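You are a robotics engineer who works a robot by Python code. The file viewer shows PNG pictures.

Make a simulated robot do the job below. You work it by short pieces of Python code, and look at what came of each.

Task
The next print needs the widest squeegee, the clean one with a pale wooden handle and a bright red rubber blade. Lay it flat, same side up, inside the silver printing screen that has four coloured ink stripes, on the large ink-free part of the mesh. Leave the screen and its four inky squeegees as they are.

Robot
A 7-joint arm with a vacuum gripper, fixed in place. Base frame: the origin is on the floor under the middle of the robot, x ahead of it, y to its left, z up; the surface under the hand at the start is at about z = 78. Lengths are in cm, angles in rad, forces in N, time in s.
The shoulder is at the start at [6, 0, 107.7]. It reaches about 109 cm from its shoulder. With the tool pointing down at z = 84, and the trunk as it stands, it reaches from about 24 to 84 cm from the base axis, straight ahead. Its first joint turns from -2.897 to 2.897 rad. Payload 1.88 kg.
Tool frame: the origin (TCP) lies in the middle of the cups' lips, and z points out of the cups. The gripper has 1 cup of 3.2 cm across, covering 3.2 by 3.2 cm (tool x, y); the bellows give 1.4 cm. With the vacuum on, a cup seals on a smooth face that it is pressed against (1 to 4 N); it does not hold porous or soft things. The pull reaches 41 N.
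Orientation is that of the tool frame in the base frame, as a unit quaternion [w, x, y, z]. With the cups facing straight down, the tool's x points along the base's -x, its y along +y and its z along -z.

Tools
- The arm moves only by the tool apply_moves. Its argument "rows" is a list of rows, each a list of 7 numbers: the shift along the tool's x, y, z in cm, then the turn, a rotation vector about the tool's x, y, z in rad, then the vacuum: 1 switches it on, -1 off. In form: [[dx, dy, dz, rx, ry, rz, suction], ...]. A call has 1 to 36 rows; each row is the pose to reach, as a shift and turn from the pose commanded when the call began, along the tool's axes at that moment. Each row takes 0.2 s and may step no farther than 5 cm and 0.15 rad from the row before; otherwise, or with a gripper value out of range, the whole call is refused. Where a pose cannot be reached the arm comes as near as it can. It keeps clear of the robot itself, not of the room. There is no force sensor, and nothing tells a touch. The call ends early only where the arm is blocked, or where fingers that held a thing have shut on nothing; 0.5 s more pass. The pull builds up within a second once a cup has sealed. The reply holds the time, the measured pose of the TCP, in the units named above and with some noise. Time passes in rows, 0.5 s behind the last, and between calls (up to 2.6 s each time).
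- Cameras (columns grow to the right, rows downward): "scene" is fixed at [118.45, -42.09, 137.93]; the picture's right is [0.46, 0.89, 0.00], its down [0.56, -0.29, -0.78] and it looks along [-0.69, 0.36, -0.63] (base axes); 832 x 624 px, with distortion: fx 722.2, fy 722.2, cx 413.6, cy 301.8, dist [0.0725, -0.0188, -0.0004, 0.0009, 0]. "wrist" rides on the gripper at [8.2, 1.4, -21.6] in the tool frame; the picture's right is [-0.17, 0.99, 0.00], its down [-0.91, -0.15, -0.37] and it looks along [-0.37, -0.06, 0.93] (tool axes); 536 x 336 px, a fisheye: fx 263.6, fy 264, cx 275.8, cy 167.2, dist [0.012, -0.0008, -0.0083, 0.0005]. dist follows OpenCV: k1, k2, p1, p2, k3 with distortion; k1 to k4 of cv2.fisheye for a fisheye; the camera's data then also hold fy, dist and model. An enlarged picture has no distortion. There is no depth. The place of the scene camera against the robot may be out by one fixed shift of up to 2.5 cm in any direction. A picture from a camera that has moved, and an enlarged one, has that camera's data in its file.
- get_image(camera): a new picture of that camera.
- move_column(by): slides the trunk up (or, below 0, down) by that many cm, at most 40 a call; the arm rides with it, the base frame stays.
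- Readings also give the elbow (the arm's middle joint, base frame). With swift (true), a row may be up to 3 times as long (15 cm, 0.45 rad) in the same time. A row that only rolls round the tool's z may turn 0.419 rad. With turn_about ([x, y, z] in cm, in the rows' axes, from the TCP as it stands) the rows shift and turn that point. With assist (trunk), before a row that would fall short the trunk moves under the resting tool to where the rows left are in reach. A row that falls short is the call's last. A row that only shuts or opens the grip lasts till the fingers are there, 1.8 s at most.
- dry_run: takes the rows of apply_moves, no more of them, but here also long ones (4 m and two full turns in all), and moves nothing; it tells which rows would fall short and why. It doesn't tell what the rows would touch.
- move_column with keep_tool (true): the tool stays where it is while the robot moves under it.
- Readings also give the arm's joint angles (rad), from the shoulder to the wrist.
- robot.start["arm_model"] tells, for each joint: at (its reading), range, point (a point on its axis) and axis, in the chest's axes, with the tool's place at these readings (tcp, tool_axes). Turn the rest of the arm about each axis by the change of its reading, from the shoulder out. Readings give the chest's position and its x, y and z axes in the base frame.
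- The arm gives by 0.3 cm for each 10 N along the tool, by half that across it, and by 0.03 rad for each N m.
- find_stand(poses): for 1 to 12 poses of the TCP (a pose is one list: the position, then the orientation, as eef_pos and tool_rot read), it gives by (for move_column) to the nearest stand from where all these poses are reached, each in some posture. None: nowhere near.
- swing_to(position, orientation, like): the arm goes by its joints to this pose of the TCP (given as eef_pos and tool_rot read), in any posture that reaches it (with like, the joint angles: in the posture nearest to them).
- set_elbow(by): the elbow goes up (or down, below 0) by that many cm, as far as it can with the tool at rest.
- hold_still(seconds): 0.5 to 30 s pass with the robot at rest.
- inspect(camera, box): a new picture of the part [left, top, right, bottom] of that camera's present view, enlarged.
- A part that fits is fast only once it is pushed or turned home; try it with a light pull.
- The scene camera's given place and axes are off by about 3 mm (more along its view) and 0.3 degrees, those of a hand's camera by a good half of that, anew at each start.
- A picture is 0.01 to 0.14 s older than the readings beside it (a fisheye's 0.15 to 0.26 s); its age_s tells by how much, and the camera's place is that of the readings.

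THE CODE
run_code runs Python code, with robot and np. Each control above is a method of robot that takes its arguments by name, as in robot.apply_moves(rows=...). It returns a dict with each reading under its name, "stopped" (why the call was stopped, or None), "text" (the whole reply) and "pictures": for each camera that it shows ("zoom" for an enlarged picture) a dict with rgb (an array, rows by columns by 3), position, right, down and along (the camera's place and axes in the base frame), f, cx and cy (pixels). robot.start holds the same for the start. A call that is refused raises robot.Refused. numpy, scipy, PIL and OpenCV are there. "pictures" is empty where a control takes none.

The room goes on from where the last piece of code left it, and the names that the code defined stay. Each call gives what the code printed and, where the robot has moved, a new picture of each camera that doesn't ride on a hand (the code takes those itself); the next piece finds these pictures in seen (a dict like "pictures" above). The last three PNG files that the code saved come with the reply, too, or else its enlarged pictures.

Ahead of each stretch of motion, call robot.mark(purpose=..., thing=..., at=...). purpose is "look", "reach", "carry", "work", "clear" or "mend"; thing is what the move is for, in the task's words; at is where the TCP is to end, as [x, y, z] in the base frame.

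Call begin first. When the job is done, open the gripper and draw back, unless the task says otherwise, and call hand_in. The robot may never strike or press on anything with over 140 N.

Request:
begin()

```text
The code runs in /workdir/runs/start0.
clock: 0.0
eef_pos: [48.1, -20.51, 106.51]
tool_rot: [0.0, 0.0, 1.0, 0.0]
joint angles: [0.452, 0.017, 0.246, 1.632, -0.428, 1.478, -0.88]
elbow: [14.31, -4.15, 145.76]
trunk travel left (down, up): [-52.0, 7.0]
chest position: [-0.01, -0.02, 107.54]
chest axes: [[1.0, -0.0002, -0.0003], [0.0002, 1.0, 0.0], [0.0003, 0.0, 1.0]]
at 0 s; pictures: scene
```

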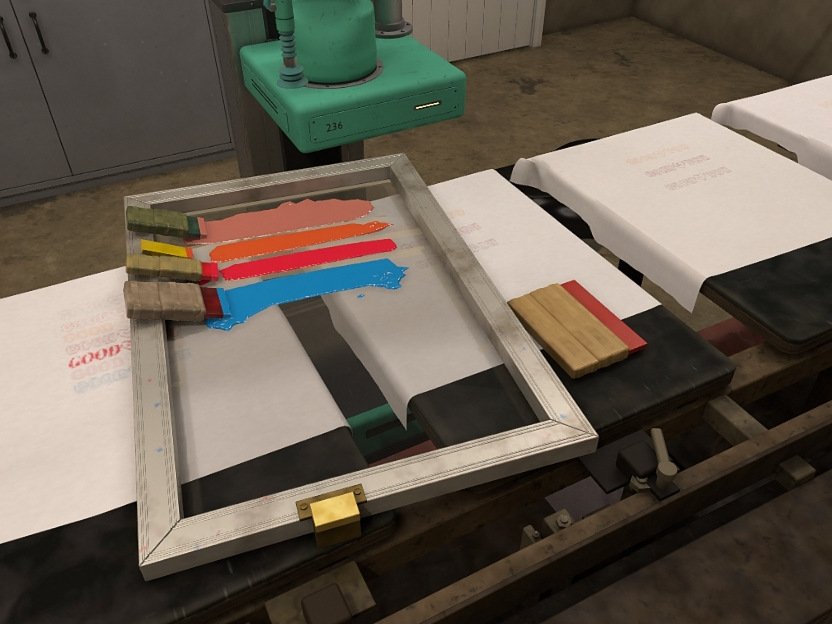

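```python
print(robot.start.keys())
print(robot.start['text'])
print(robot.start['arm_model'])
from PIL import Image
def save(p,name):
    Image.fromarray(np.asarray(p['rgb']).astype(np.uint8)).save(name)
def meta(p):
    return {k:v for k,v in p.items() if k!='rgb'}
S0=robot.get_image(camera='scene')['pictures']['scene']
print(meta(S0))
W0=robot.get_image(camera='wrist')['pictures']['wrist']
print(meta(W0))
Z1=robot.inspect(camera='scene',box=[480,255,680,405])['pictures']['zoom']
print(meta(Z1))
save(W0,'w0.png');save(Z1,'z1.png')
```

```text
dict_keys(['stopped', 'text', 'clock', 'eef_pos', 'tool_rot', 'joint angles', 'elbow', 'trunk travel left (down, up)', 'chest position', 'chest axes', 'pictures', 'arm_model'])
clock: 0.0
eef_pos: [48.1, -20.51, 106.51]
tool_rot: [0.0, 0.0, 1.0, 0.0]
joint angles: [0.452, 0.017, 0.246, 1.632, -0.428, 1.478, -0.88]
elbow: [14.31, -4.15, 145.76]
trunk travel left (down, up): [-52.0, 7.0]
chest position: [-0.01, -0.02, 107.54]
chest axes: [[1.0, -0.0002, -0.0003], [0.0002, 1.0, 0.0], [0.0003, 0.0, 1.0]]
{'at': [0.45187, 0.0171, 0.24644, 1.63241, -0.42778, 1.47829, -0.87947], 'range': [[-2.86234, 2.86234], [-1.46608, 2.05949], [-0.45379, 1.65806], [0.03491, 2.56563], [-2.86234, 2.86234], [-2.86234, 2.86234], [-3.00197, 3.00197]], 'point': [[5.98, 0.0, -17.24], [5.97, 0.0, 0.06], [6.27, -0.15, 19.88], [14.35, -4.08, 38.0], [25.92, -9.69, 37.84], [48.09, -20.46, 29.53], [48.09, -20.46, 22.53]], 'axis': [[0.0003, 0.0, -1.0], [0.4367, 0.8996, 0.0002], [0.4367, 0.8996, 0.0002], [0.4367, 0.8996, 0.0002], [0.8526, -0.4138, -0.3192], [0.6674, 0.552, -0.4999], [0.0003, 0.0001, -1.0]], 'slides': [False, False, False, False, False, False, False], 'tcp': [48.1, -20.45, -1.07], 'tool_axes': [[-1.0, 0.0003, -0.0003], [0.0003, 1.0, 0.0001], [0.0003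, 0.0001, -1.0]]}
{'position': array([118.45, -42.09, 137.93]), 'right': array([0.4595, 0.8882, 0.    ]), 'down': array([ 0.5578, -0.2885, -0.7782]), 'along': array([-0.6912,  0.3576, -0.628 ]), 'f': 722.2, 'cx': 413.6, 'cy': 301.8, 'fy': 722.2, 'dist': array([ 0.0725, -0.0188, -0.0004,  0.0009,  0.    ]), 'model': 'radial', 'age_s': 0.105}
{'position': array([ 40.03, -19.09, 128.1 ]), 'right': array([ 1.659e-01,  9.861e-01, -5.000e-04]), 'down': array([ 0.9141, -0.1536,  0.3753]), 'along': array([ 0.37  , -0.0627, -0.9269]), 'f': 263.6, 'cx': 275.8, 'cy': 167.2, 'fy': 264.0, 'dist': array([ 0.012 , -0.0008, -0.0083,  0.0005]), 'model': 'fisheye', 'age_s': 0.197}
{'position': array([118.45, -42.09, 137.93]), 'right': array([0.4595, 0.8882, 0.    ]), 'down': array([ 0.5578, -0.2885, -0.7782]), 'along': array([-0.6912,  0.3576, -0.628 ]), 'f': 3025.1, 'cx': -275.0, 'cy': 195.7, 'age_s': 0.105}
at 0 s; pictures: w0.png, z1.png
```

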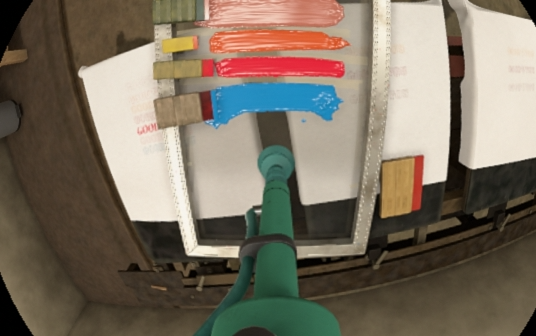

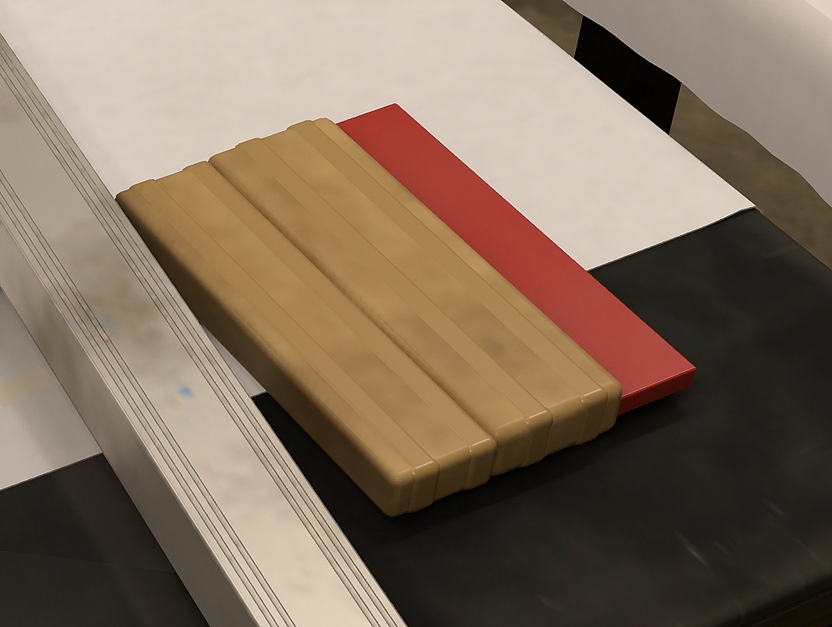

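```python
Z2=robot.inspect(camera='scene',box=[550,315,660,390])['pictures']['zoom']
Z3=robot.inspect(camera='scene',box=[495,268,605,343])['pictures']['zoom']
Z4=robot.inspect(camera='wrist',box=[350,140,460,230])['pictures']['zoom']
for z in (Z2,Z3,Z4): print(meta(z), z['rgb'].shape)
save(Z2,'z2.png');save(Z3,'z3.png');save(Z4,'z4.png')
```

```text
{'position': array([118.45, -42.09, 137.93]), 'right': array([0.4595, 0.8882, 0.    ]), 'down': array([ 0.5578, -0.2885, -0.7782]), 'along': array([-0.6912,  0.3576, -0.628 ]), 'f': 5544.2, 'cx': -1042.9, 'cy': -74.3, 'age_s': 0.105} (627, 832, 3)
{'position': array([118.45, -42.09, 137.93]), 'right': array([0.4595, 0.8882, 0.    ]), 'down': array([ 0.5578, -0.2885, -0.7782]), 'along': array([-0.6912,  0.3576, -0.628 ]), 'f': 5506.9, 'cx': -619.6, 'cy': 285.4, 'age_s': 0.105} (627, 832, 3)
{'position': array([ 40.03, -19.09, 128.1 ]), 'right': array([ 1.659e-01,  9.861e-01, -5.000e-04]), 'down': array([ 0.9141, -0.1536,  0.3753]), 'along': array([ 0.37  , -0.0627, -0.9269]), 'f': 947.6, 'cx': -274.3, 'cy': 188.3, 'age_s': 0.197} (536, 536, 3)
at 0 s; pictures: z2.png, z3.png, z4.png
```

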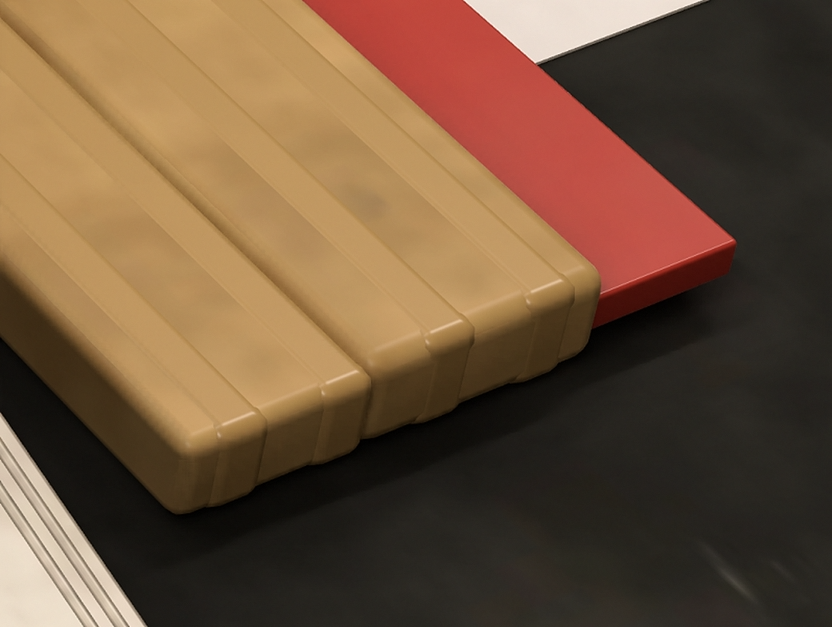

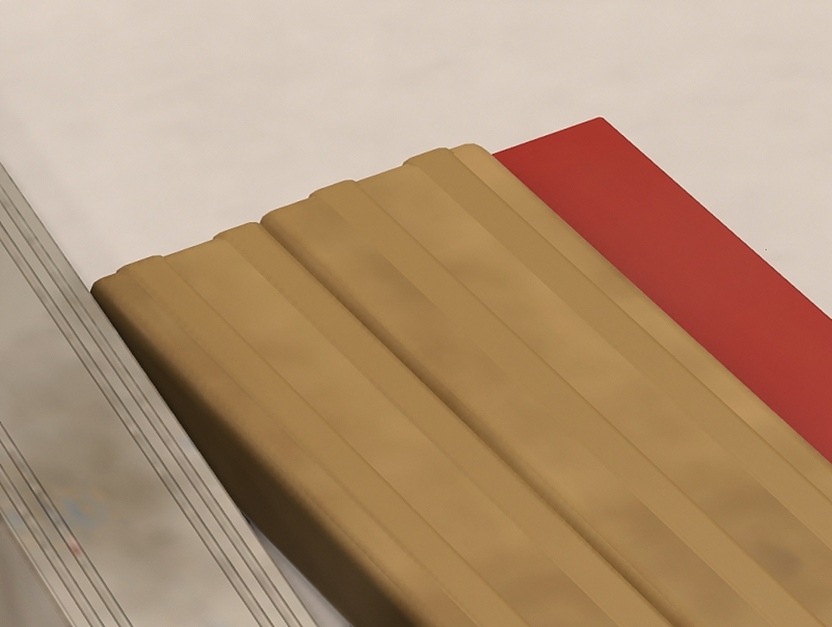

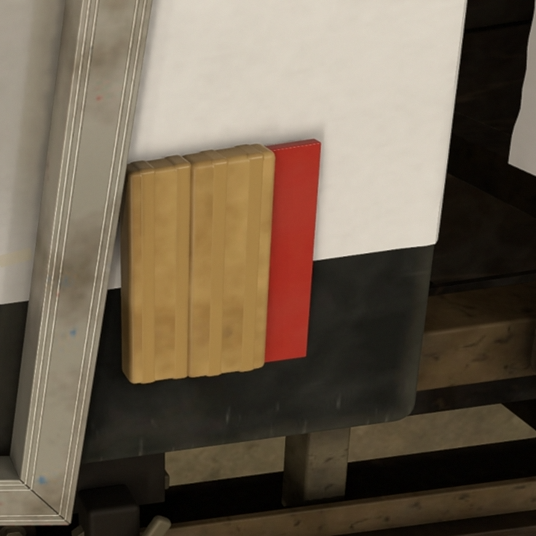

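```python
Z5=robot.inspect(camera='wrist',box=[140,60,420,290])['pictures']['zoom']
Z6=robot.inspect(camera='scene',box=[100,230,620,600])['pictures']['zoom']
Z7=robot.inspect(camera='scene',box=[230,10,360,110])['pictures']['zoom']
for z in (Z5,Z6,Z7): print(meta(z), z['rgb'].shape)
Image.fromarray(Z5['rgb']).resize((1072,1072),Image.LANCZOS).save('z5.png');save(Z6,'z6.png');save(Z7,'z7.png')
```

```text
{'position': array([ 40.03, -19.09, 128.1 ]), 'right': array([ 1.659e-01,  9.861e-01, -5.000e-04]), 'down': array([ 0.9141, -0.1536,  0.3753]), 'along': array([ 0.37  , -0.0627, -0.9269]), 'f': 420.4, 'cx': 257.9, 'cy': 250.5, 'age_s': 0.197} (536, 536, 3)
{'position': array([118.45, -42.09, 137.93]), 'right': array([0.4595, 0.8882, 0.    ]), 'down': array([ 0.5578, -0.2885, -0.7782]), 'along': array([-0.6912,  0.3576, -0.628 ]), 'f': 1167.5, 'cx': 500.6, 'cy': 133.1, 'age_s': 0.105} (627, 832, 3)
{'position': array([118.45, -42.09, 137.93]), 'right': array([0.4595, 0.8882, 0.    ]), 'down': array([ 0.5578, -0.2885, -0.7782]), 'along': array([-0.6912,  0.3576, -0.628 ]), 'f': 4603.0, 'cx': 1165.3, 'cy': 1838.3, 'age_s': 0.105} (627, 832, 3)
at 0 s; pictures: z5.png, z6.png, z7.png
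```

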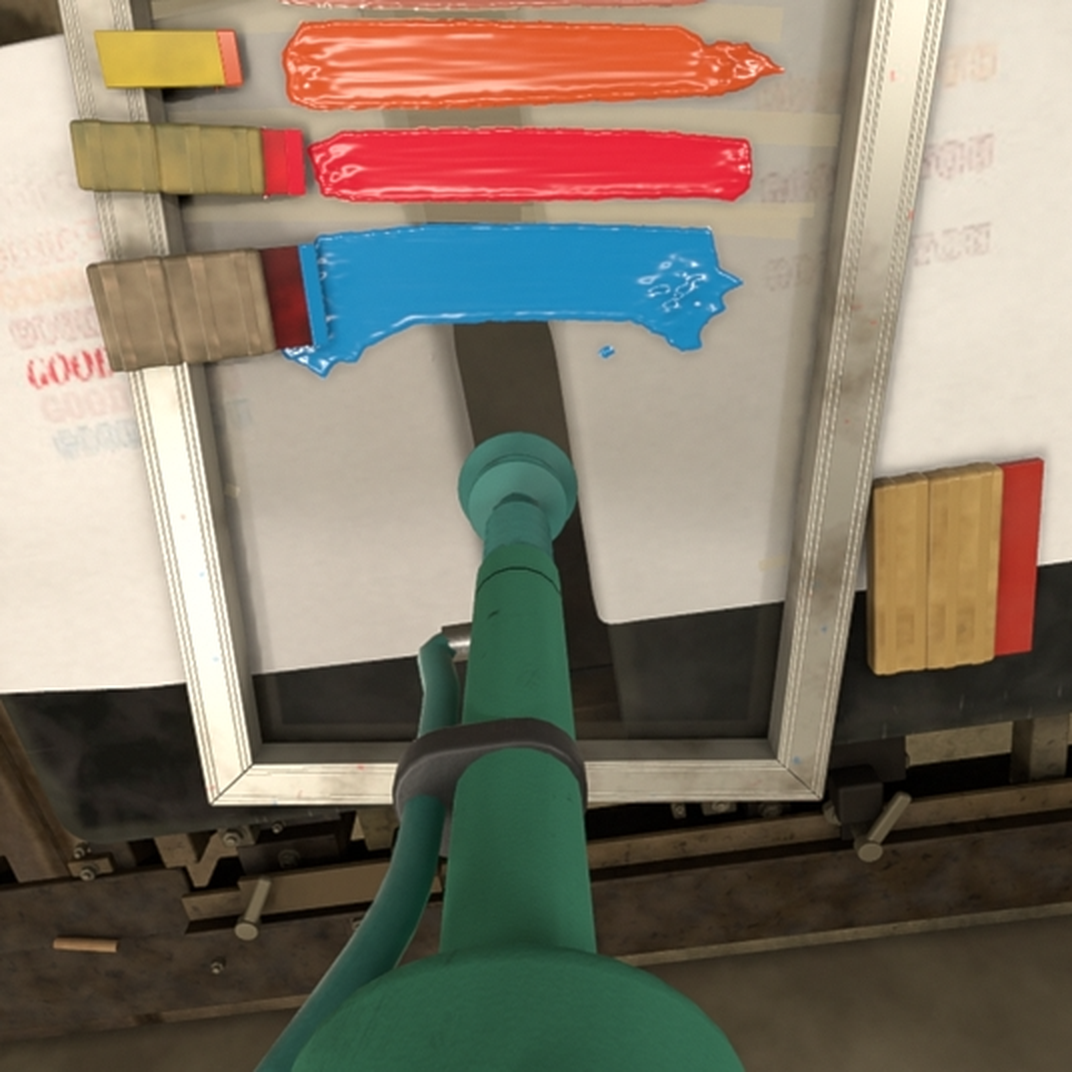

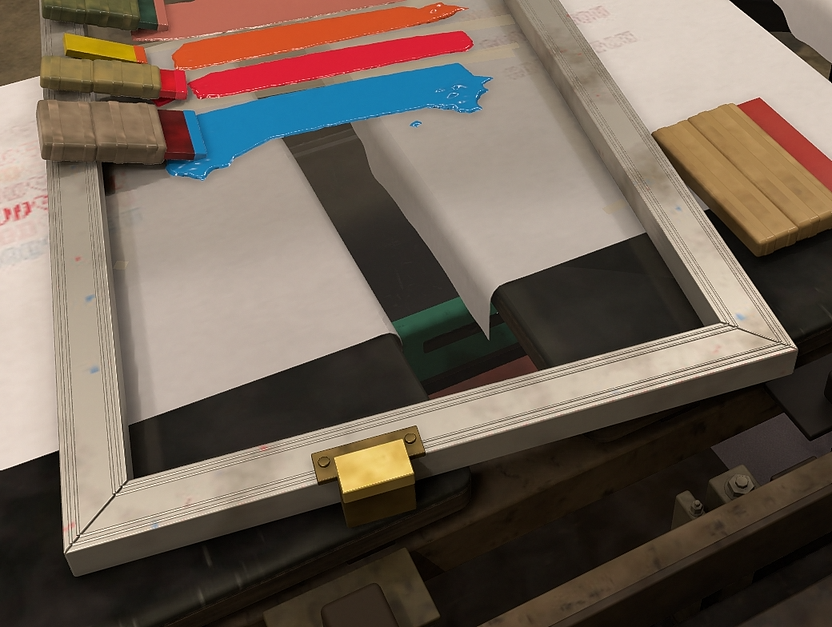

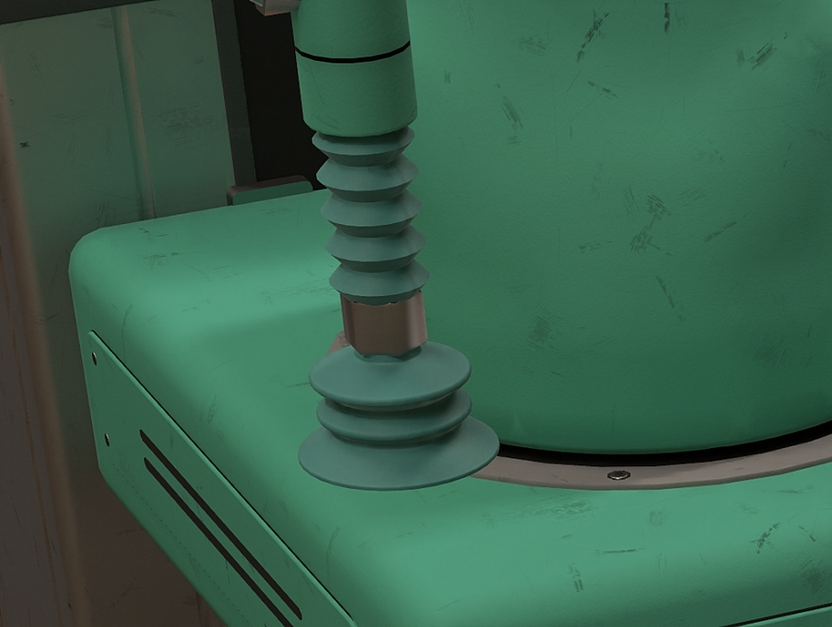

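```python
import cv2
from scipy.optimize import least_squares
from scipy.spatial.transform import Rotation as Rot
def ray(p,u,v):
    m=p.get('model')
    if m is None:
        x=(u-p['cx'])/p['f'];y=(v-p['cy'])/p['f']
    else:
        K=np.array([[p['f'],0,p['cx']],[0,p['fy'],p['cy']],[0,0,1.]])
        pt=np.array([[[u,v]]],float)
        x,y=(cv2.fisheye.undistortPoints(pt,K,np.array(p['dist'])) if m=='fisheye' else cv2.undistortPoints(pt,K,np.array(p['dist'])))[0,0]
    d=p['right']*x+p['down']*y+p['along']
    return np.array(p['position'],float),d/np.linalg.norm(d)
def proj(p,X,sh=np.zeros(3)):
    d=np.array(X)-p['position']-sh
    return np.array([p['cx']+p['f']*(d@p['right'])/(d@p['along']),p['cy']+p['f']*(d@p['down'])/(d@p['along'])])
def tri(rs):
    A=np.zeros((3,3));b=np.zeros(3)
    for o,d in rs:
        M=np.eye(3)-np.outer(d,d);A+=M;b+=M@o
    X=np.linalg.solve(A,b)
    return X,[np.linalg.norm(np.cross(X-o,d)) for o,d in rs]
def onz(p,u,v,z,sh=np.zeros(3)):
    o,d=ray(p,u,v);o=o+sh
    return o+d*(z-o[2])/d[2]
np.set_printoptions(precision=2,suppress=True)
tcp=np.array(robot.start['eef_pos'])
print('cup proj',proj(Z7,tcp),'seen (399,449)', 'depth',(tcp-Z7['position'])@Z7['along'], 'expected width', 3.2*4603/((tcp-Z7['position'])@Z7['along']))
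print('cup wrist',proj(Z5,tcp)*2)
pairs={'blade far':((Z3,601,117),(Z4,320,140)),
'blade near':((Z2,736,241),(Z4,306,357)),
'frame out R':((Z6,796,348),(Z5,823/2,799/2)),
'frame in R':((Z6,724,322),(Z5,777/2,760/2)),
'frame out L':((Z6,65,552),(Z5,211/2,805/2)),
'frame in L':((Z6,128,482),(Z5,251/2,765/2)),
'drop':((Z6,416,124),(Z5,606/2,352/2)),
'orange tip':((Z6,468,8),(Z5,783/2,70/2)),
'blue tip':((Z6,493,78),(Z5,742/2,282/2)),
'blue spot':((Z6,678,210),(Z4,73,332)),
'blue spot2':((Z6,740,317),(Z4,42,481)),
'red spot':((Z6,78,259),(Z5,184/2,517/2)),
'paper corner':((Z1,755,208),(Z4,436,244)),
}
for k,(a,b) in pairs.items():
    print(k,*tri([ray(*a),ray(*b)]))
```

```text
cup proj [369.13 566.7 ] seen (399,449) depth 76.074688 expected width 193.62024856414791
cup wrist [513.96 482.51]
blade far [61.65  9.87 81.03] [np.float64(0.8159313193423869), np.float64(0.8159313193423942)]
blade near [75.27  9.95 80.95] [np.float64(0.7730107083121508), np.float64(0.773010708312144)]
frame out R [84.23 -4.38 81.98] [np.float64(0.5820826596401832), np.float64(0.5820826596401782)]
frame in R [80.41 -7.22 81.98] [np.float64(0.7190085815238769), np.float64(0.7190085815238796)]
frame out L [ 77.48 -46.89  81.84] [np.float64(0.019934924371602852), np.float64(0.019934924371604806)]
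frame in L [ 74.63 -43.02  81.85] [np.float64(0.15929194730863103), np.float64(0.15929194730864774)]
drop [ 51.01 -15.26  80.43] [np.float64(0.4778100735190512), np.float64(0.4778100735190572)]
orange tip [38.24 -4.53 80.69] [np.float64(0.604297535523525), np.float64(0.6042975355235253)]
blue tip [48.42 -7.21 80.43] [np.float64(0.6003822181978796), np.float64(0.6003822181978702)]
blue spot [70.46 -3.89 82.07] [np.float64(0.6285488618760156), np.float64(0.6285488618760102)]
blue spot2 [80.59 -6.02 82.05] [np.float64(0.6356689276459135), np.float64(0.6356689276459113)]
red spot [ 56.08 -41.73  82.26] [np.float64(0.02966489940656384), np.float64(0.02966489940655452)]
paper corner [69.71 17.48 79.79] [np.float64(0.7823039979578384), np.float64(0.782303997957833)]
at 0 s; pictures: none, as the robot has not moved
```

```python
def adj(p,par):
    is_scene=np.linalg.norm(np.array(p['position'])-S0['position'])<1
    q=dict(p)
    A=np.stack([p['right'],p['down'],p['along']],1)
    if is_scene:
        q['position']=p['position']+par[0:3]; A=A@Rot.from_rotvec(par[3:6]).as_matrix()
    else:
        q['position']=p['position']+A@par[6:9]; A=A@Rot.from_rotvec(par[9:12]).as_matrix()
    q['right'],q['down'],q['along']=A.T
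    return q
known=[(Z7,399,450,tcp)]
def fit(pairs,known):
    def res(par):
        r=list(par[0:3]/1.5)+list(par[3:6]/0.004)+list(par[6:9]/0.15)+list(par[9:12]/0.0025)
        for k,obs in pairs.items():
            rs=[ray(adj(p,par),u,v) for p,u,v in obs]
            X,_=tri(rs)
            for o,d in rs: r+=list(np.cross(X-o,d)/0.05)
        for p,u,v,X in known:
            o,d=ray(adj(p,par),u,v); r+=list(np.cross(X-o,d)/0.07)
        return np.array(r)
    s=least_squares(res,np.zeros(12),x_scale=[1]*3+[.01]*3+[1]*3+[.01]*3)
    cov=np.linalg.inv(s.jac.T@s.jac)
    print('par',s.x[:3],np.degrees(s.x[3:6]),s.x[6:9],np.degrees(s.x[9:]),'sd',np.sqrt(np.diag(cov))[:3],'cost',s.cost)
    return s.x
par=fit(pairs,known)
P={}
for k,obs in pairs.items():
    P[k],e=tri([ray(adj(p,par),u,v) for p,u,v in obs]);print(k,P[k],np.array(e))
```

```text
par [ 0.34 -0.69 -1.47] [-0.16 -0.06 -0.14] [0.05 0.01 0.02] [ 0.04 -0.01  0.04] sd [0.62 0.25 0.29] cost 10.034676006574983
blade far [61.96  9.88 79.58] [0.04 0.04]
blade near [75.71  9.85 79.69] [0.01 0.01]
frame out R [84.86 -4.67 80.82] [0.08 0.08]
frame in R [81.06 -7.53 80.76] [0.09 0.09]
frame out L [ 78.35 -47.59  80.68] [0.04 0.04]
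frame in L [ 75.48 -43.72  80.61] [0.05 0.05]
drop [ 51.28 -15.53  78.54] [0. 0.]
orange tip [37.99 -4.45 78.53] [0.01 0.01]
blue tip [48.56 -7.29 78.53] [0.01 0.01]
blue spot [71.   -4.09 80.7 ] [0.03 0.03]
blue spot2 [81.22 -6.31 80.83] [0.01 0.01]
red spot [ 56.62 -42.53  80.6 ] [0.01 0.01]
paper corner [70.05 17.48 78.49] [0.02 0.02]
at 0 s; pictures: none, as the robot has not moved
```

```python
A2,A3,A4,A5,A6,A1=[adj(z,par) for z in (Z2,Z3,Z4,Z5,Z6,Z1)]
def onx(p,u,v,x):
    o,d=ray(p,u,v);return o+d*(x-o[0])/d[0]
for n,(u,v) in {'blade top tip':(736,241),'blade bot tip':(732,272),'blade top root':(602,294),'blade bot root':(595,328),'h top right':(596,272),'h bot right':(584,352),'groove top':(369,372),'groove bot':(361,440),'h top left':(188,445),'h bot left':(182,514),'rib1 L':(218,430),'rib1 R':(258,414),'rib2 L':(323,387),'rib2 R':(362,372),'rib3 L':(426,338),'rib3 R':(468,322),'rib4 L':(527,296),'rib4 R':(568,281),'rib1 bot':(230,502),'rib4 bot':(536,378)}.items():
    print(n,onx(A2,u,v,75.71))
for z in (80.0,80.4,80.8):
    print(z)
    for n,(u,v),(u2,v2),A in [('groove far',(189,157),(262,223),A3),('groove near',(189,376),(367,368),A2),('right far',(272,150),(485,148),A3),('left far',(130,167),(95,284),A3)]:
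        print(n,onz(A4,u,v,z),onz(A,u2,v2,z))
for n,(u,v) in {'blue low L':(325,378),'blue low R':(692,352),'blue mid':(500,322),'drop':(606,358),'inner R bottom':(768,738),'inner L bottom':(263,742),'inR2':(833,200),'inL2':(208,370)}.items():
    print(n,onz(A5,u/2,v/2,78.45))
print(onz(A5,112/2,372/2,82.5),onz(A5,275/2,350/2,80.5))
```

```text
blade top tip [75.71  9.86 79.69]
blade bot tip [75.71  9.96 79.01]
blade top root [75.71  7.26 79.7 ]
blade bot root [75.71  7.29 78.98]
h top right [75.71  7.01 80.25]
h bot right [75.71  7.19 78.53]
groove top [75.71  2.81 80.02]
groove bot [75.71  2.95 78.56]
h top left [75.71 -0.47 79.99]
h bot left [75.71 -0.32 78.51]
rib1 L [75.71  0.05 80.06]
rib1 R [75.71  0.78 80.06]
rib2 L [75.71  1.95 80.09]
rib2 R [75.71  2.67 80.08]
rib3 L [75.71  3.81 80.27]
rib3 R [75.71  4.59 80.26]
rib4 L [75.71  5.69 80.32]
rib4 R [75.71  6.47 80.29]
rib1 bot [75.71  0.58 78.35]
rib4 bot [75.71  6.3  78.37]
80.0
groove far [61.57  2.68 80.  ] [62.14  2.81 80.  ]
groove near [75.66  2.87 80.  ] [75.61  2.85 80.  ]
right far [61.9   7.08 80.  ] [62.16  7.29 80.  ]
left far [61.62 -0.47 80.  ] [62.23 -0.52 80.  ]
80.4
groove far [61.39  2.5  80.4 ] [62.54  2.48 80.4 ]
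groove near [75.36  2.69 80.4 ] [75.92  2.53 80.4 ]
right far [61.72  6.86 80.4 ] [62.57  6.94 80.4 ]
left far [61.44 -0.62 80.4 ] [62.63 -0.82 80.4 ]
80.8
groove far [61.21  2.32 80.8 ] [62.95  2.16 80.8 ]
groove near [75.07  2.51 80.8 ] [76.23  2.21 80.8 ]
right far [61.54  6.64 80.8 ] [62.97  6.58 80.8 ]
left far [61.26 -0.78 80.8 ] [63.04 -1.12 80.8 ]
blue low L [ 50.05 -32.38  78.45]
blue low R [ 52.15 -10.49  78.45]
blue mid [ 48.5  -21.43  78.45]
drop [ 51.65 -15.57  78.45]
inner R bottom [80.94 -7.59 78.45]
inner L bottom [ 75.25 -43.47  78.45]
inR2 [44.95 -2.   78.45]
inL2 [ 48.41 -39.17  78.45]
[ 46.95 -42.78  82.5 ] [ 47.58 -34.23  80.5 ]
at 0 s; pictures: none, as the robot has not moved
```

```python
R0=np.diag([-1.,1,-1])
cmd={'p':tcp.copy(),'yaw':0.0}
def Ryaw(y): return Rot.from_rotvec([0,0,y]).as_matrix()@R0
def rows_for(pts,yaws,s):
    Rc=Ryaw(cmd['yaw']);rows=[]
    ss=s if hasattr(s,'__len__') else [s]*len(pts)
    for p,y,k in zip(pts,yaws,ss):
        rows.append([*map(float,Rc.T@(np.array(p)-cmd['p'])),*map(float,Rot.from_matrix(Rc.T@Ryaw(y)).as_rotvec()),k])
    return rows
def go(pts,yaws,s):
    r=robot.apply_moves(rows=rows_for(pts,yaws,s))
    cmd['p']=np.array(pts[-1],float);cmd['yaw']=yaws[-1]
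    print(r['text']);return r
def bez(ctrl,n):
    ctrl=np.array(ctrl,float)
    from math import comb
    t=np.linspace(0,1,500);m=len(ctrl)-1
    C=sum(comb(m,i)*np.outer((1-t)**(m-i)*t**i,ctrl[i]) for i in range(m+1))
    L=np.r_[0,np.cumsum(np.linalg.norm(np.diff(C,axis=0),axis=1))]
    s=(1-np.cos(np.pi*np.arange(1,n+1)/n))/2
    return np.stack([np.interp(s*L[-1],L,C[:,k]) for k in range(3)],1),s
pre=np.array([68.8,5.0,84.5])
pts,s=bez([cmd['p'],pre+[0,0,9],pre],16)
print(np.linalg.norm(np.diff(np.vstack([cmd['p'],pts]),axis=0),axis=1))
d=robot.dry_run(rows=rows_for(list(pts)+[[68.8,5,79.5],[68.8,5,86],[65,-23.2,86],[65,-23.2,80]],[0]*18+[-.153]*2,-1))
print(d['text'])
```

```text
[0.39 1.16 1.89 2.54 3.1  3.53 3.83 3.99 3.98 3.83 3.53 3.09 2.54 1.88
 1.16 0.39]
every row is in reach
at 0 s; pictures: scene
```

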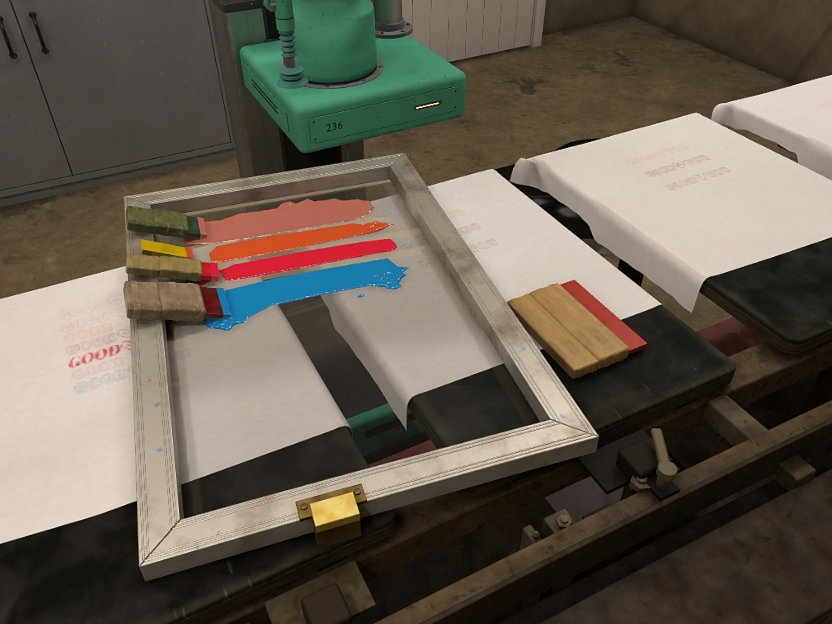

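```python
robot.mark(purpose='reach',thing='the widest, clean squeegee with pale wooden handle and red blade',at=[68.8,5.0,79.7])
r=go(pts,[0]*len(pts),-1)
tcp1=np.array(r['eef_pos'])
Z8=robot.inspect(camera='scene',box=[480,240,680,390])['pictures']['zoom']
Z9=robot.inspect(camera='wrist',box=[170,50,370,250])['pictures']['zoom']
W1=robot.get_image(camera='wrist')['pictures']['wrist']
print(meta(Z8),meta(Z9))
save(Z8,'z8.png');Image.fromarray(Z9['rgb']).resize((1072,1072),Image.LANCZOS).save('z9.png');save(W1,'w1.png')
print(proj(adj(Z8,par),tcp1))
```

```text
clock: 4.3
eef_pos: [68.66, 4.87, 84.47]
tool_rot: [-0.001, 0.0, 1.0, 0.0]
joint angles: [-0.077, 0.567, 0.358, 1.234, -0.314, 1.152, -0.237]
elbow: [35.07, 2.22, 132.99]
joints allow a turn about the tool's z of: [3.142, -2.618]
trunk travel left (down, up): [-52.0, 7.0]
chest position: [0.19, 0.07, 107.79]
chest axes: [[1.0, 0.0, -0.0009], [0.0, 1.0, -0.0004], [0.0009, 0.0004, 1.0]]
{'position': array([118.45, -42.09, 137.93]), 'right': array([0.46, 0.89, 0.  ]), 'down': array([ 0.56, -0.29, -0.78]), 'along': array([-0.69,  0.36, -0.63]), 'f': 3025.1, 'cx': -275.1, 'cy': 258.4, 'age_s': 0.104} {'position': array([ 60.66,   6.15, 106.06]), 'right': array([0.17, 0.99, 0.  ]), 'down': array([ 0.91, -0.15,  0.37]), 'along': array([ 0.37, -0.06, -0.93]), 'f': 627.0, 'cx': 285.1, 'cy': 318.1, 'age_s': 0.196}
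[420.07 206.75]
at 4 s; pictures: scene, z8.png, z9.png, w1.png
```

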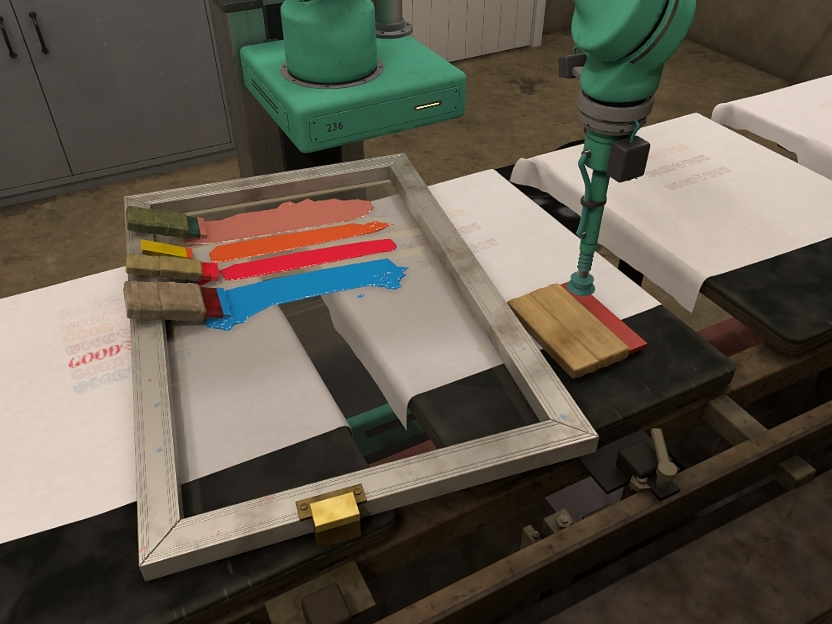

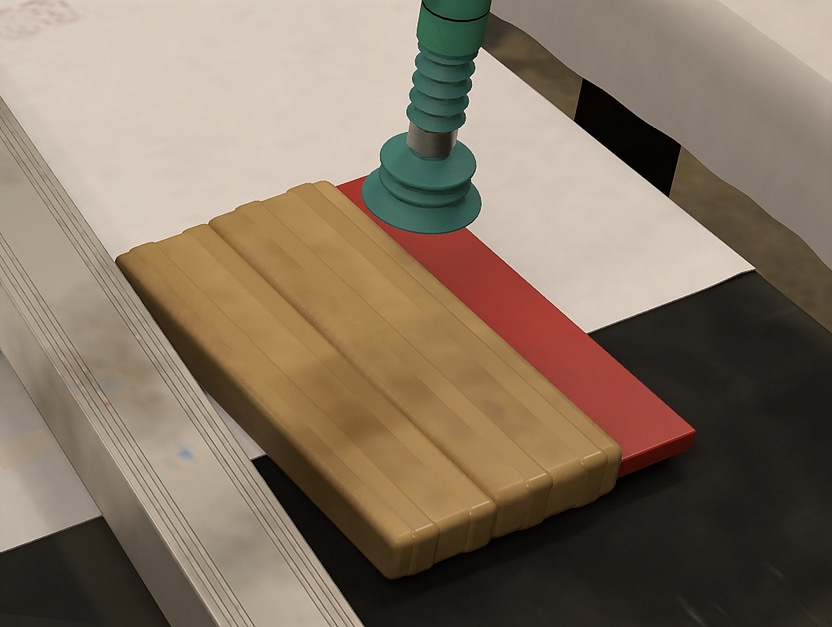

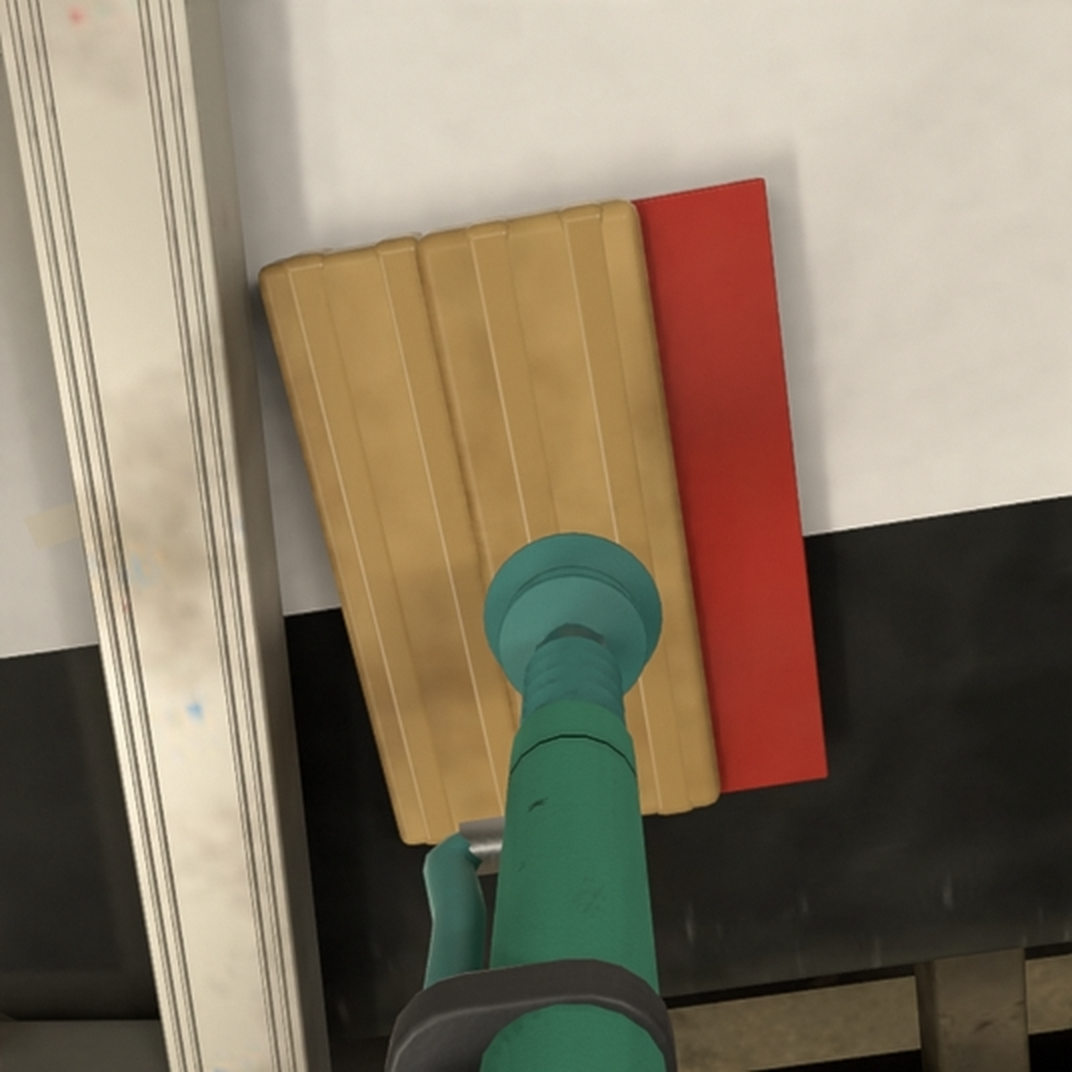

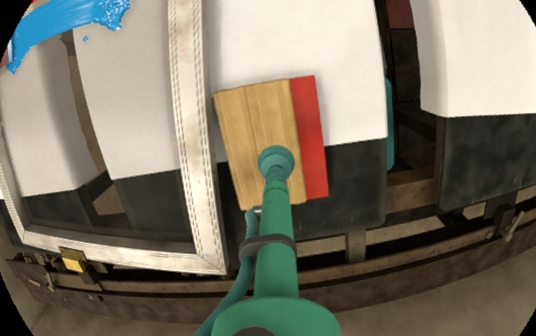

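```python
pairs['blade far']=((Z3,601,117),(Z4,320,141),(Z9,765/2,181/2))
pairs['blade near']=((Z2,736,241),(Z4,306,357),(Z9,827/2,777/2))
pairs['blue spot']=((Z8,185,454),(Z4,73,332),(Z9,195/2,710/2))
known=[(Z7,399,450,tcp),(Z8,421.5,198,tcp1)]
par=fit(pairs,known)
for k,obs in pairs.items():
    P[k],e=tri([ray(adj(p,par),u,v) for p,u,v in obs]);print(k,P[k],np.array(e))
A9=adj(Z9,par);A2=adj(Z2,par)
zt=P['blade near'][2]+0.6
for n,(u,v) in {'groove far':(420,243),'groove mid':(484,560),'right far':(637,208),'right near':(720,795),'left far':(260,275),'left near':(402,840)}.items():
    print(n,onz(A9,u/2,v/2,zt-0.2))
print(proj(A9,tcp1)*2)
for n,(u,v) in {'rib3 L':(426,338),'rib4 R':(568,281),'rib4 bot':(536,378)}.items(): print(n,onx(A2,u,v,P['blade near'][0]))
```

```text
par [ 0.59 -0.86 -1.38] [-0.2  -0.08  0.06] [ 0.03 -0.05 -0.05] [ 0.05 -0.13  0.09] sd [0.24 0.18 0.22] cost 12.233079105514827
blade far [62.08  9.86 79.37] [0.03 0.05 0.05]
blade near [75.81  9.84 79.41] [0.01 0.02 0.03]
frame out R [85.   -4.77 80.6 ] [0.08 0.08]
frame in R [81.17 -7.63 80.54] [0.09 0.09]
frame out L [ 78.36 -47.86  80.56] [0.04 0.04]
frame in L [ 75.48 -43.97  80.48] [0.05 0.05]
drop [ 51.23 -15.62  78.35] [0.01 0.01]
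orange tip [37.91 -4.47 78.32] [0. 0.]
blue tip [48.52 -7.34 78.32] [0.01 0.01]
blue spot [71.04 -4.16 80.57] [0.01 0.01 0.  ]
blue spot2 [81.34 -6.41 80.62] [0.01 0.01]
red spot [ 56.54 -42.74  80.49] [0.01 0.01]
paper corner [70.15 17.51 78.21] [0.04 0.04]
groove far [62.11  2.85 79.81]
groove mid [68.89  2.83 79.81]
right far [62.18  7.24 79.81]
right near [75.6   7.22 79.81]
left far [62.17 -0.47 79.81]
left near [75.54 -0.5  79.81]
[574.16 610.66]
rib3 L [75.81  3.77 80.02]
rib4 R [75.81  6.45 80.03]
rib4 bot [75.81  6.27 78.1 ]
at 4 s; pictures: none, as the robot has not moved
```

```python
g=np.array([69.0,5.13,79.3])
robot.mark(purpose='reach',thing='the widest, clean squeegee with pale wooden handle and red blade',at=g.tolist())
pts=[[68.88,5.05,83.6],[68.97,5.11,82.0],[69,5.13,80.7],[69,5.13,79.9],[69,5.13,79.45],g]
r=go(pts,[0]*6,[-1,-1,-1,-1,1,1])
Z10=robot.inspect(camera='scene',box=[480,240,680,390])['pictures']['zoom']
Z11=robot.inspect(camera='wrist',box=[170,50,370,250])['pictures']['zoom']
save(Z10,'z10.png');save(Z11,'z11.png')
```

```text
clock: 6.9
eef_pos: [69.0, 5.29, 79.38]
tool_rot: [-0.002, 0.001, 1.0, -0.001]
joint angles: [-0.082, 0.637, 0.391, 1.206, -0.288, 1.066, -0.202]
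elbow: [36.61, 2.58, 130.75]
joints allow a turn about the tool's z of: [3.142, -2.793]
trunk travel left (down, up): [-52.0, 7.0]
chest position: [-0.04, 0.1, 107.55]
chest axes: [[1.0, 0.0001, 0.0006], [-0.0001, 1.0, -0.0004], [-0.0006, 0.0004, 1.0]]
at 7 s; pictures: scene, z10.png, z11.png
```

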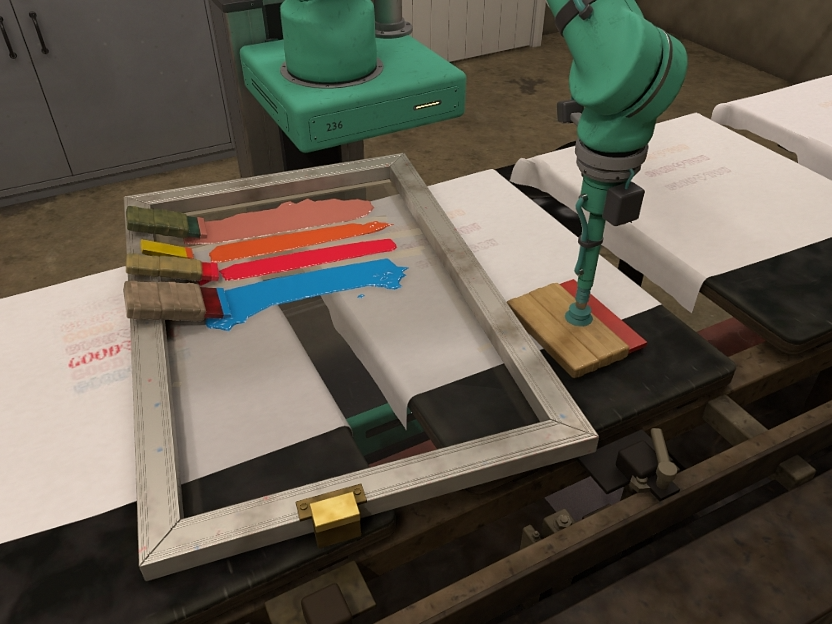

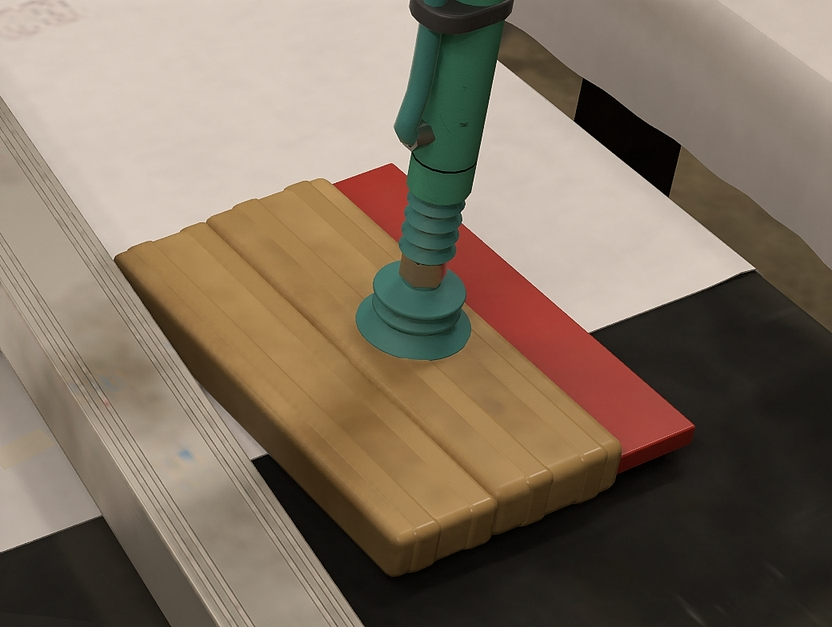

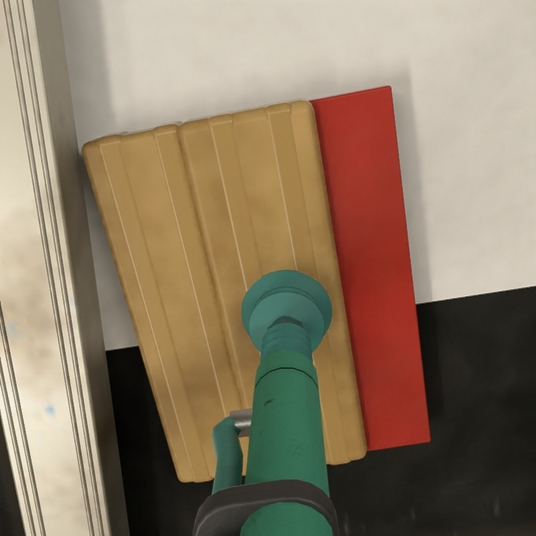

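```python
T=np.array([65.0,-23.2,82.0]);yawT=-0.153
a=g+[0,0.15,4.5]
t=np.linspace(0,1,400)[:,None]
c=[a,a+[0,0,6],T+[0,0,8],T]
C=np.vstack([g+(a-g)*t,((1-t)**3*c[0]+3*(1-t)**2*t*c[1]+3*(1-t)*t**2*c[2]+t**3*c[3])[1:]])
L=np.r_[0,np.cumsum(np.linalg.norm(np.diff(C,axis=0),axis=1))]
n=21
s=(1-np.cos(np.pi*np.arange(1,n+1)/n))/2
pts=np.stack([np.interp(s*L[-1],L,C[:,k]) for k in range(3)],1)
yaws=yawT*np.clip((pts[:,1]-g[1])/(T[1]-g[1]),0,1)
print(np.c_[pts,yaws])
robot.mark(purpose='carry',thing='the clean squeegee, to the ink-free mesh of the silver screen',at=[65.0,-23.2,79.3])
r=go(pts,list(yaws),1)
tcp2=np.array(r['eef_pos'])
Z12=robot.inspect(camera='scene',box=[220,270,480,465])['pictures']['zoom']
Z13=robot.inspect(camera='wrist',box=[170,50,370,250])['pictures']['zoom']
W2=robot.get_image(camera='wrist')['pictures']['wrist']
save(Z12,'z12.png');save(Z13,'z13.png');save(W2,'w2.png')
```

```text
[[ 69.     5.14  79.51  -0.  ]
 [ 69.     5.16  80.13  -0.  ]
 [ 69.     5.19  81.15  -0.  ]
 [ 69.     5.24  82.54  -0.  ]
 [ 68.99   5.22  84.27  -0.  ]
 [ 68.82   3.98  85.83  -0.01]
 [ 68.53   1.93  86.83  -0.02]
 [ 68.19  -0.46  87.49  -0.03]
 [ 67.83  -3.07  87.91  -0.04]
 [ 67.45  -5.79  88.12  -0.06]
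 [ 67.06  -8.55  88.16  -0.07]
 [ 66.68 -11.27  88.02  -0.09]
 [ 66.31 -13.89  87.71  -0.1 ]
 [ 65.96 -16.33  87.24  -0.12]
 [ 65.66 -18.52  86.59  -0.13]
 [ 65.4  -20.37  85.77  -0.14]
 [ 65.2  -21.79  84.79  -0.15]
 [ 65.07 -22.69  83.75  -0.15]
 [ 65.01 -23.1   82.82  -0.15]
 [ 65.   -23.19  82.21  -0.15]
 [ 65.   -23.2   82.    -0.15]]
clock: 11.4
eef_pos: [65.08, -23.34, 82.1]
tool_rot: [-0.001, 0.076, 0.997, -0.001]
joint angles: [0.375, 0.614, 0.365, 1.211, -0.304, 1.115, -0.525]
elbow: [34.03, -10.93, 131.44]
joints allow a turn about the tool's z of: [3.491, -2.443]
trunk travel left (down, up): [-52.0, 7.0]
chest position: [-0.02, 0.09, 107.54]
chest axes: [[1.0, 0.0, 0.0005], [0.0, 1.0, -0.0003], [-0.0005, 0.0003, 1.0]]
at 11 s; pictures: scene, z12.png, z13.png, w2.png
```

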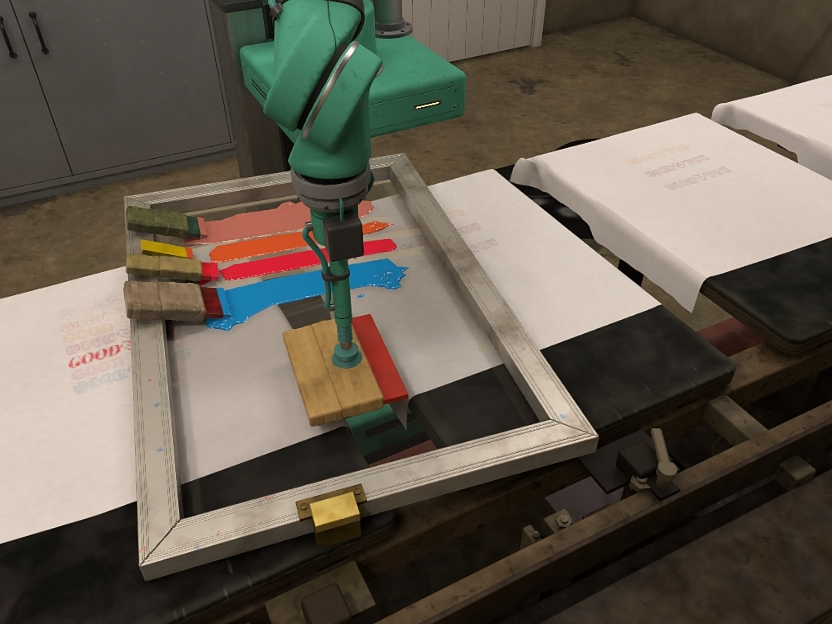

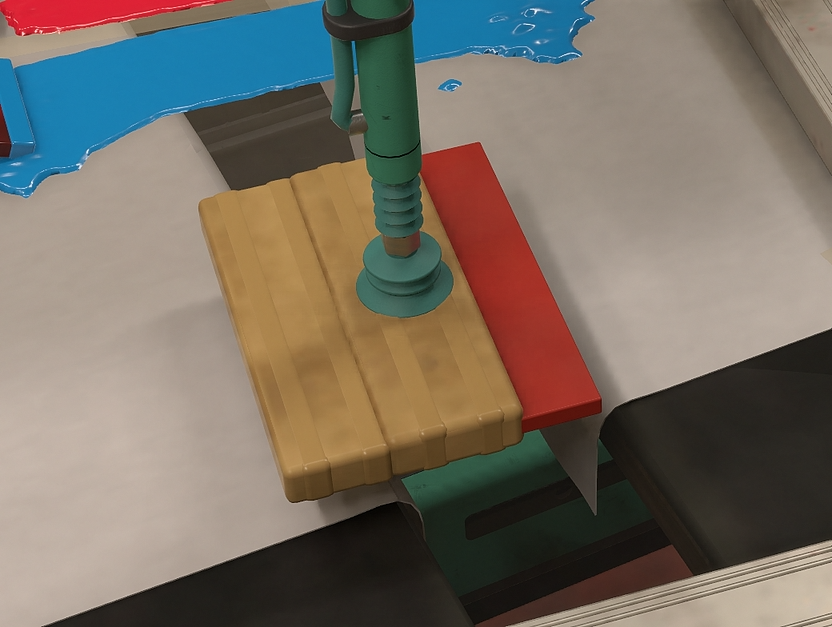

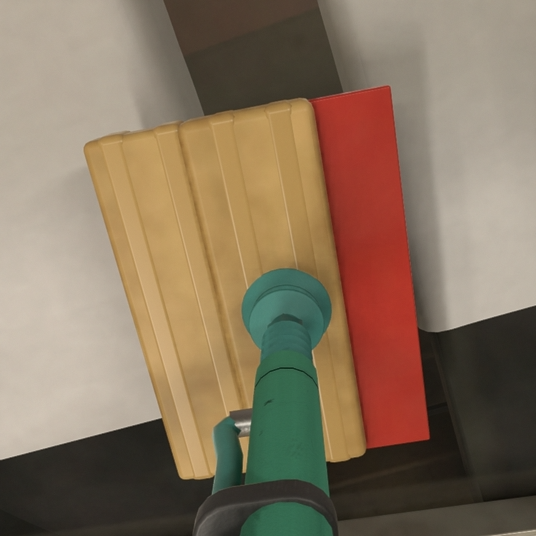

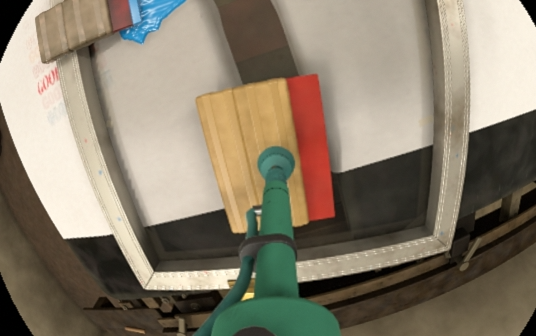

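```python
A12,A13=adj(Z12,par),adj(Z13,par)
b1=tri([ray(A12,480,142),ray(A13,389,87)]);b2=tri([ray(A12,601,399),ray(A13,429,439)])
print(b1,b2)
zb=(b1[0][2]+b2[0][2])/2-1.3
print('underside now',zb,'gap to mesh',zb-78.27)
assert 2.3<zb-78.27<3.1
F=np.array([65.0,-23.2,79.15])
robot.mark(purpose='carry',thing='the clean squeegee, down onto the ink-free mesh',at=F.tolist())
pts=[[65,-23.2,z] for z in (81.4,80.5,79.8,79.4,79.15)]
r=go(pts,[yawT]*5,1)
Z14=robot.inspect(camera='scene',box=[220,270,480,465])['pictures']['zoom']
Z15=robot.inspect(camera='wrist',box=[170,50,370,250])['pictures']['zoom']
save(Z14,'z14.png');save(Z15,'z15.png')
```

```text
(array([ 58.81, -17.61,  81.82]), [np.float64(0.03465945827800624), np.float64(0.03465945827800358)]) (array([ 72.39, -19.53,  81.85]), [np.float64(0.051433393608489496), np.float64(0.05143339360848054)])
underside now 80.53735888845374 gap to mesh 2.2673588884537423
Traceback (most recent call last):
  File "code12", line 7, in <module>
    assert 2.3<zb-78.27<3.1
           ^^^^^^^^^^^^^^^^
AssertionError
at 11 s; pictures: none, as the robot has not moved
```

```python
F=np.array([65.0,-23.2,79.45])
robot.mark(purpose='carry',thing='the clean squeegee, down onto the ink-free mesh',at=F.tolist())
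pts=[[65,-23.2,z] for z in (81.4,80.6,80.0,79.65,79.45)]
r=go(pts,[yawT]*5,1)
Z14=robot.inspect(camera='scene',box=[220,270,480,465])['pictures']['zoom']
Z15=robot.inspect(camera='wrist',box=[170,50,370,250])['pictures']['zoom']
save(Z14,'z14.png');save(Z15,'z15.png')
```

```text
clock: 12.5
eef_pos: [65.03, -23.23, 79.94]
tool_rot: [0.0, 0.075, 0.997, -0.002]
joint angles: [0.374, 0.637, 0.382, 1.206, -0.291, 1.07, -0.51]
elbow: [34.51, -11.46, 130.77]
joints allow a turn about the tool's z of: [3.491, -2.443]
trunk travel left (down, up): [-52.0, 7.0]
chest position: [-0.06, 0.1, 107.56]
chest axes: [[1.0, 0.0, 0.0008], [0.0, 1.0, -0.0003], [-0.0008, 0.0003, 1.0]]
at 13 s; pictures: scene, z14.png, z15.png
```

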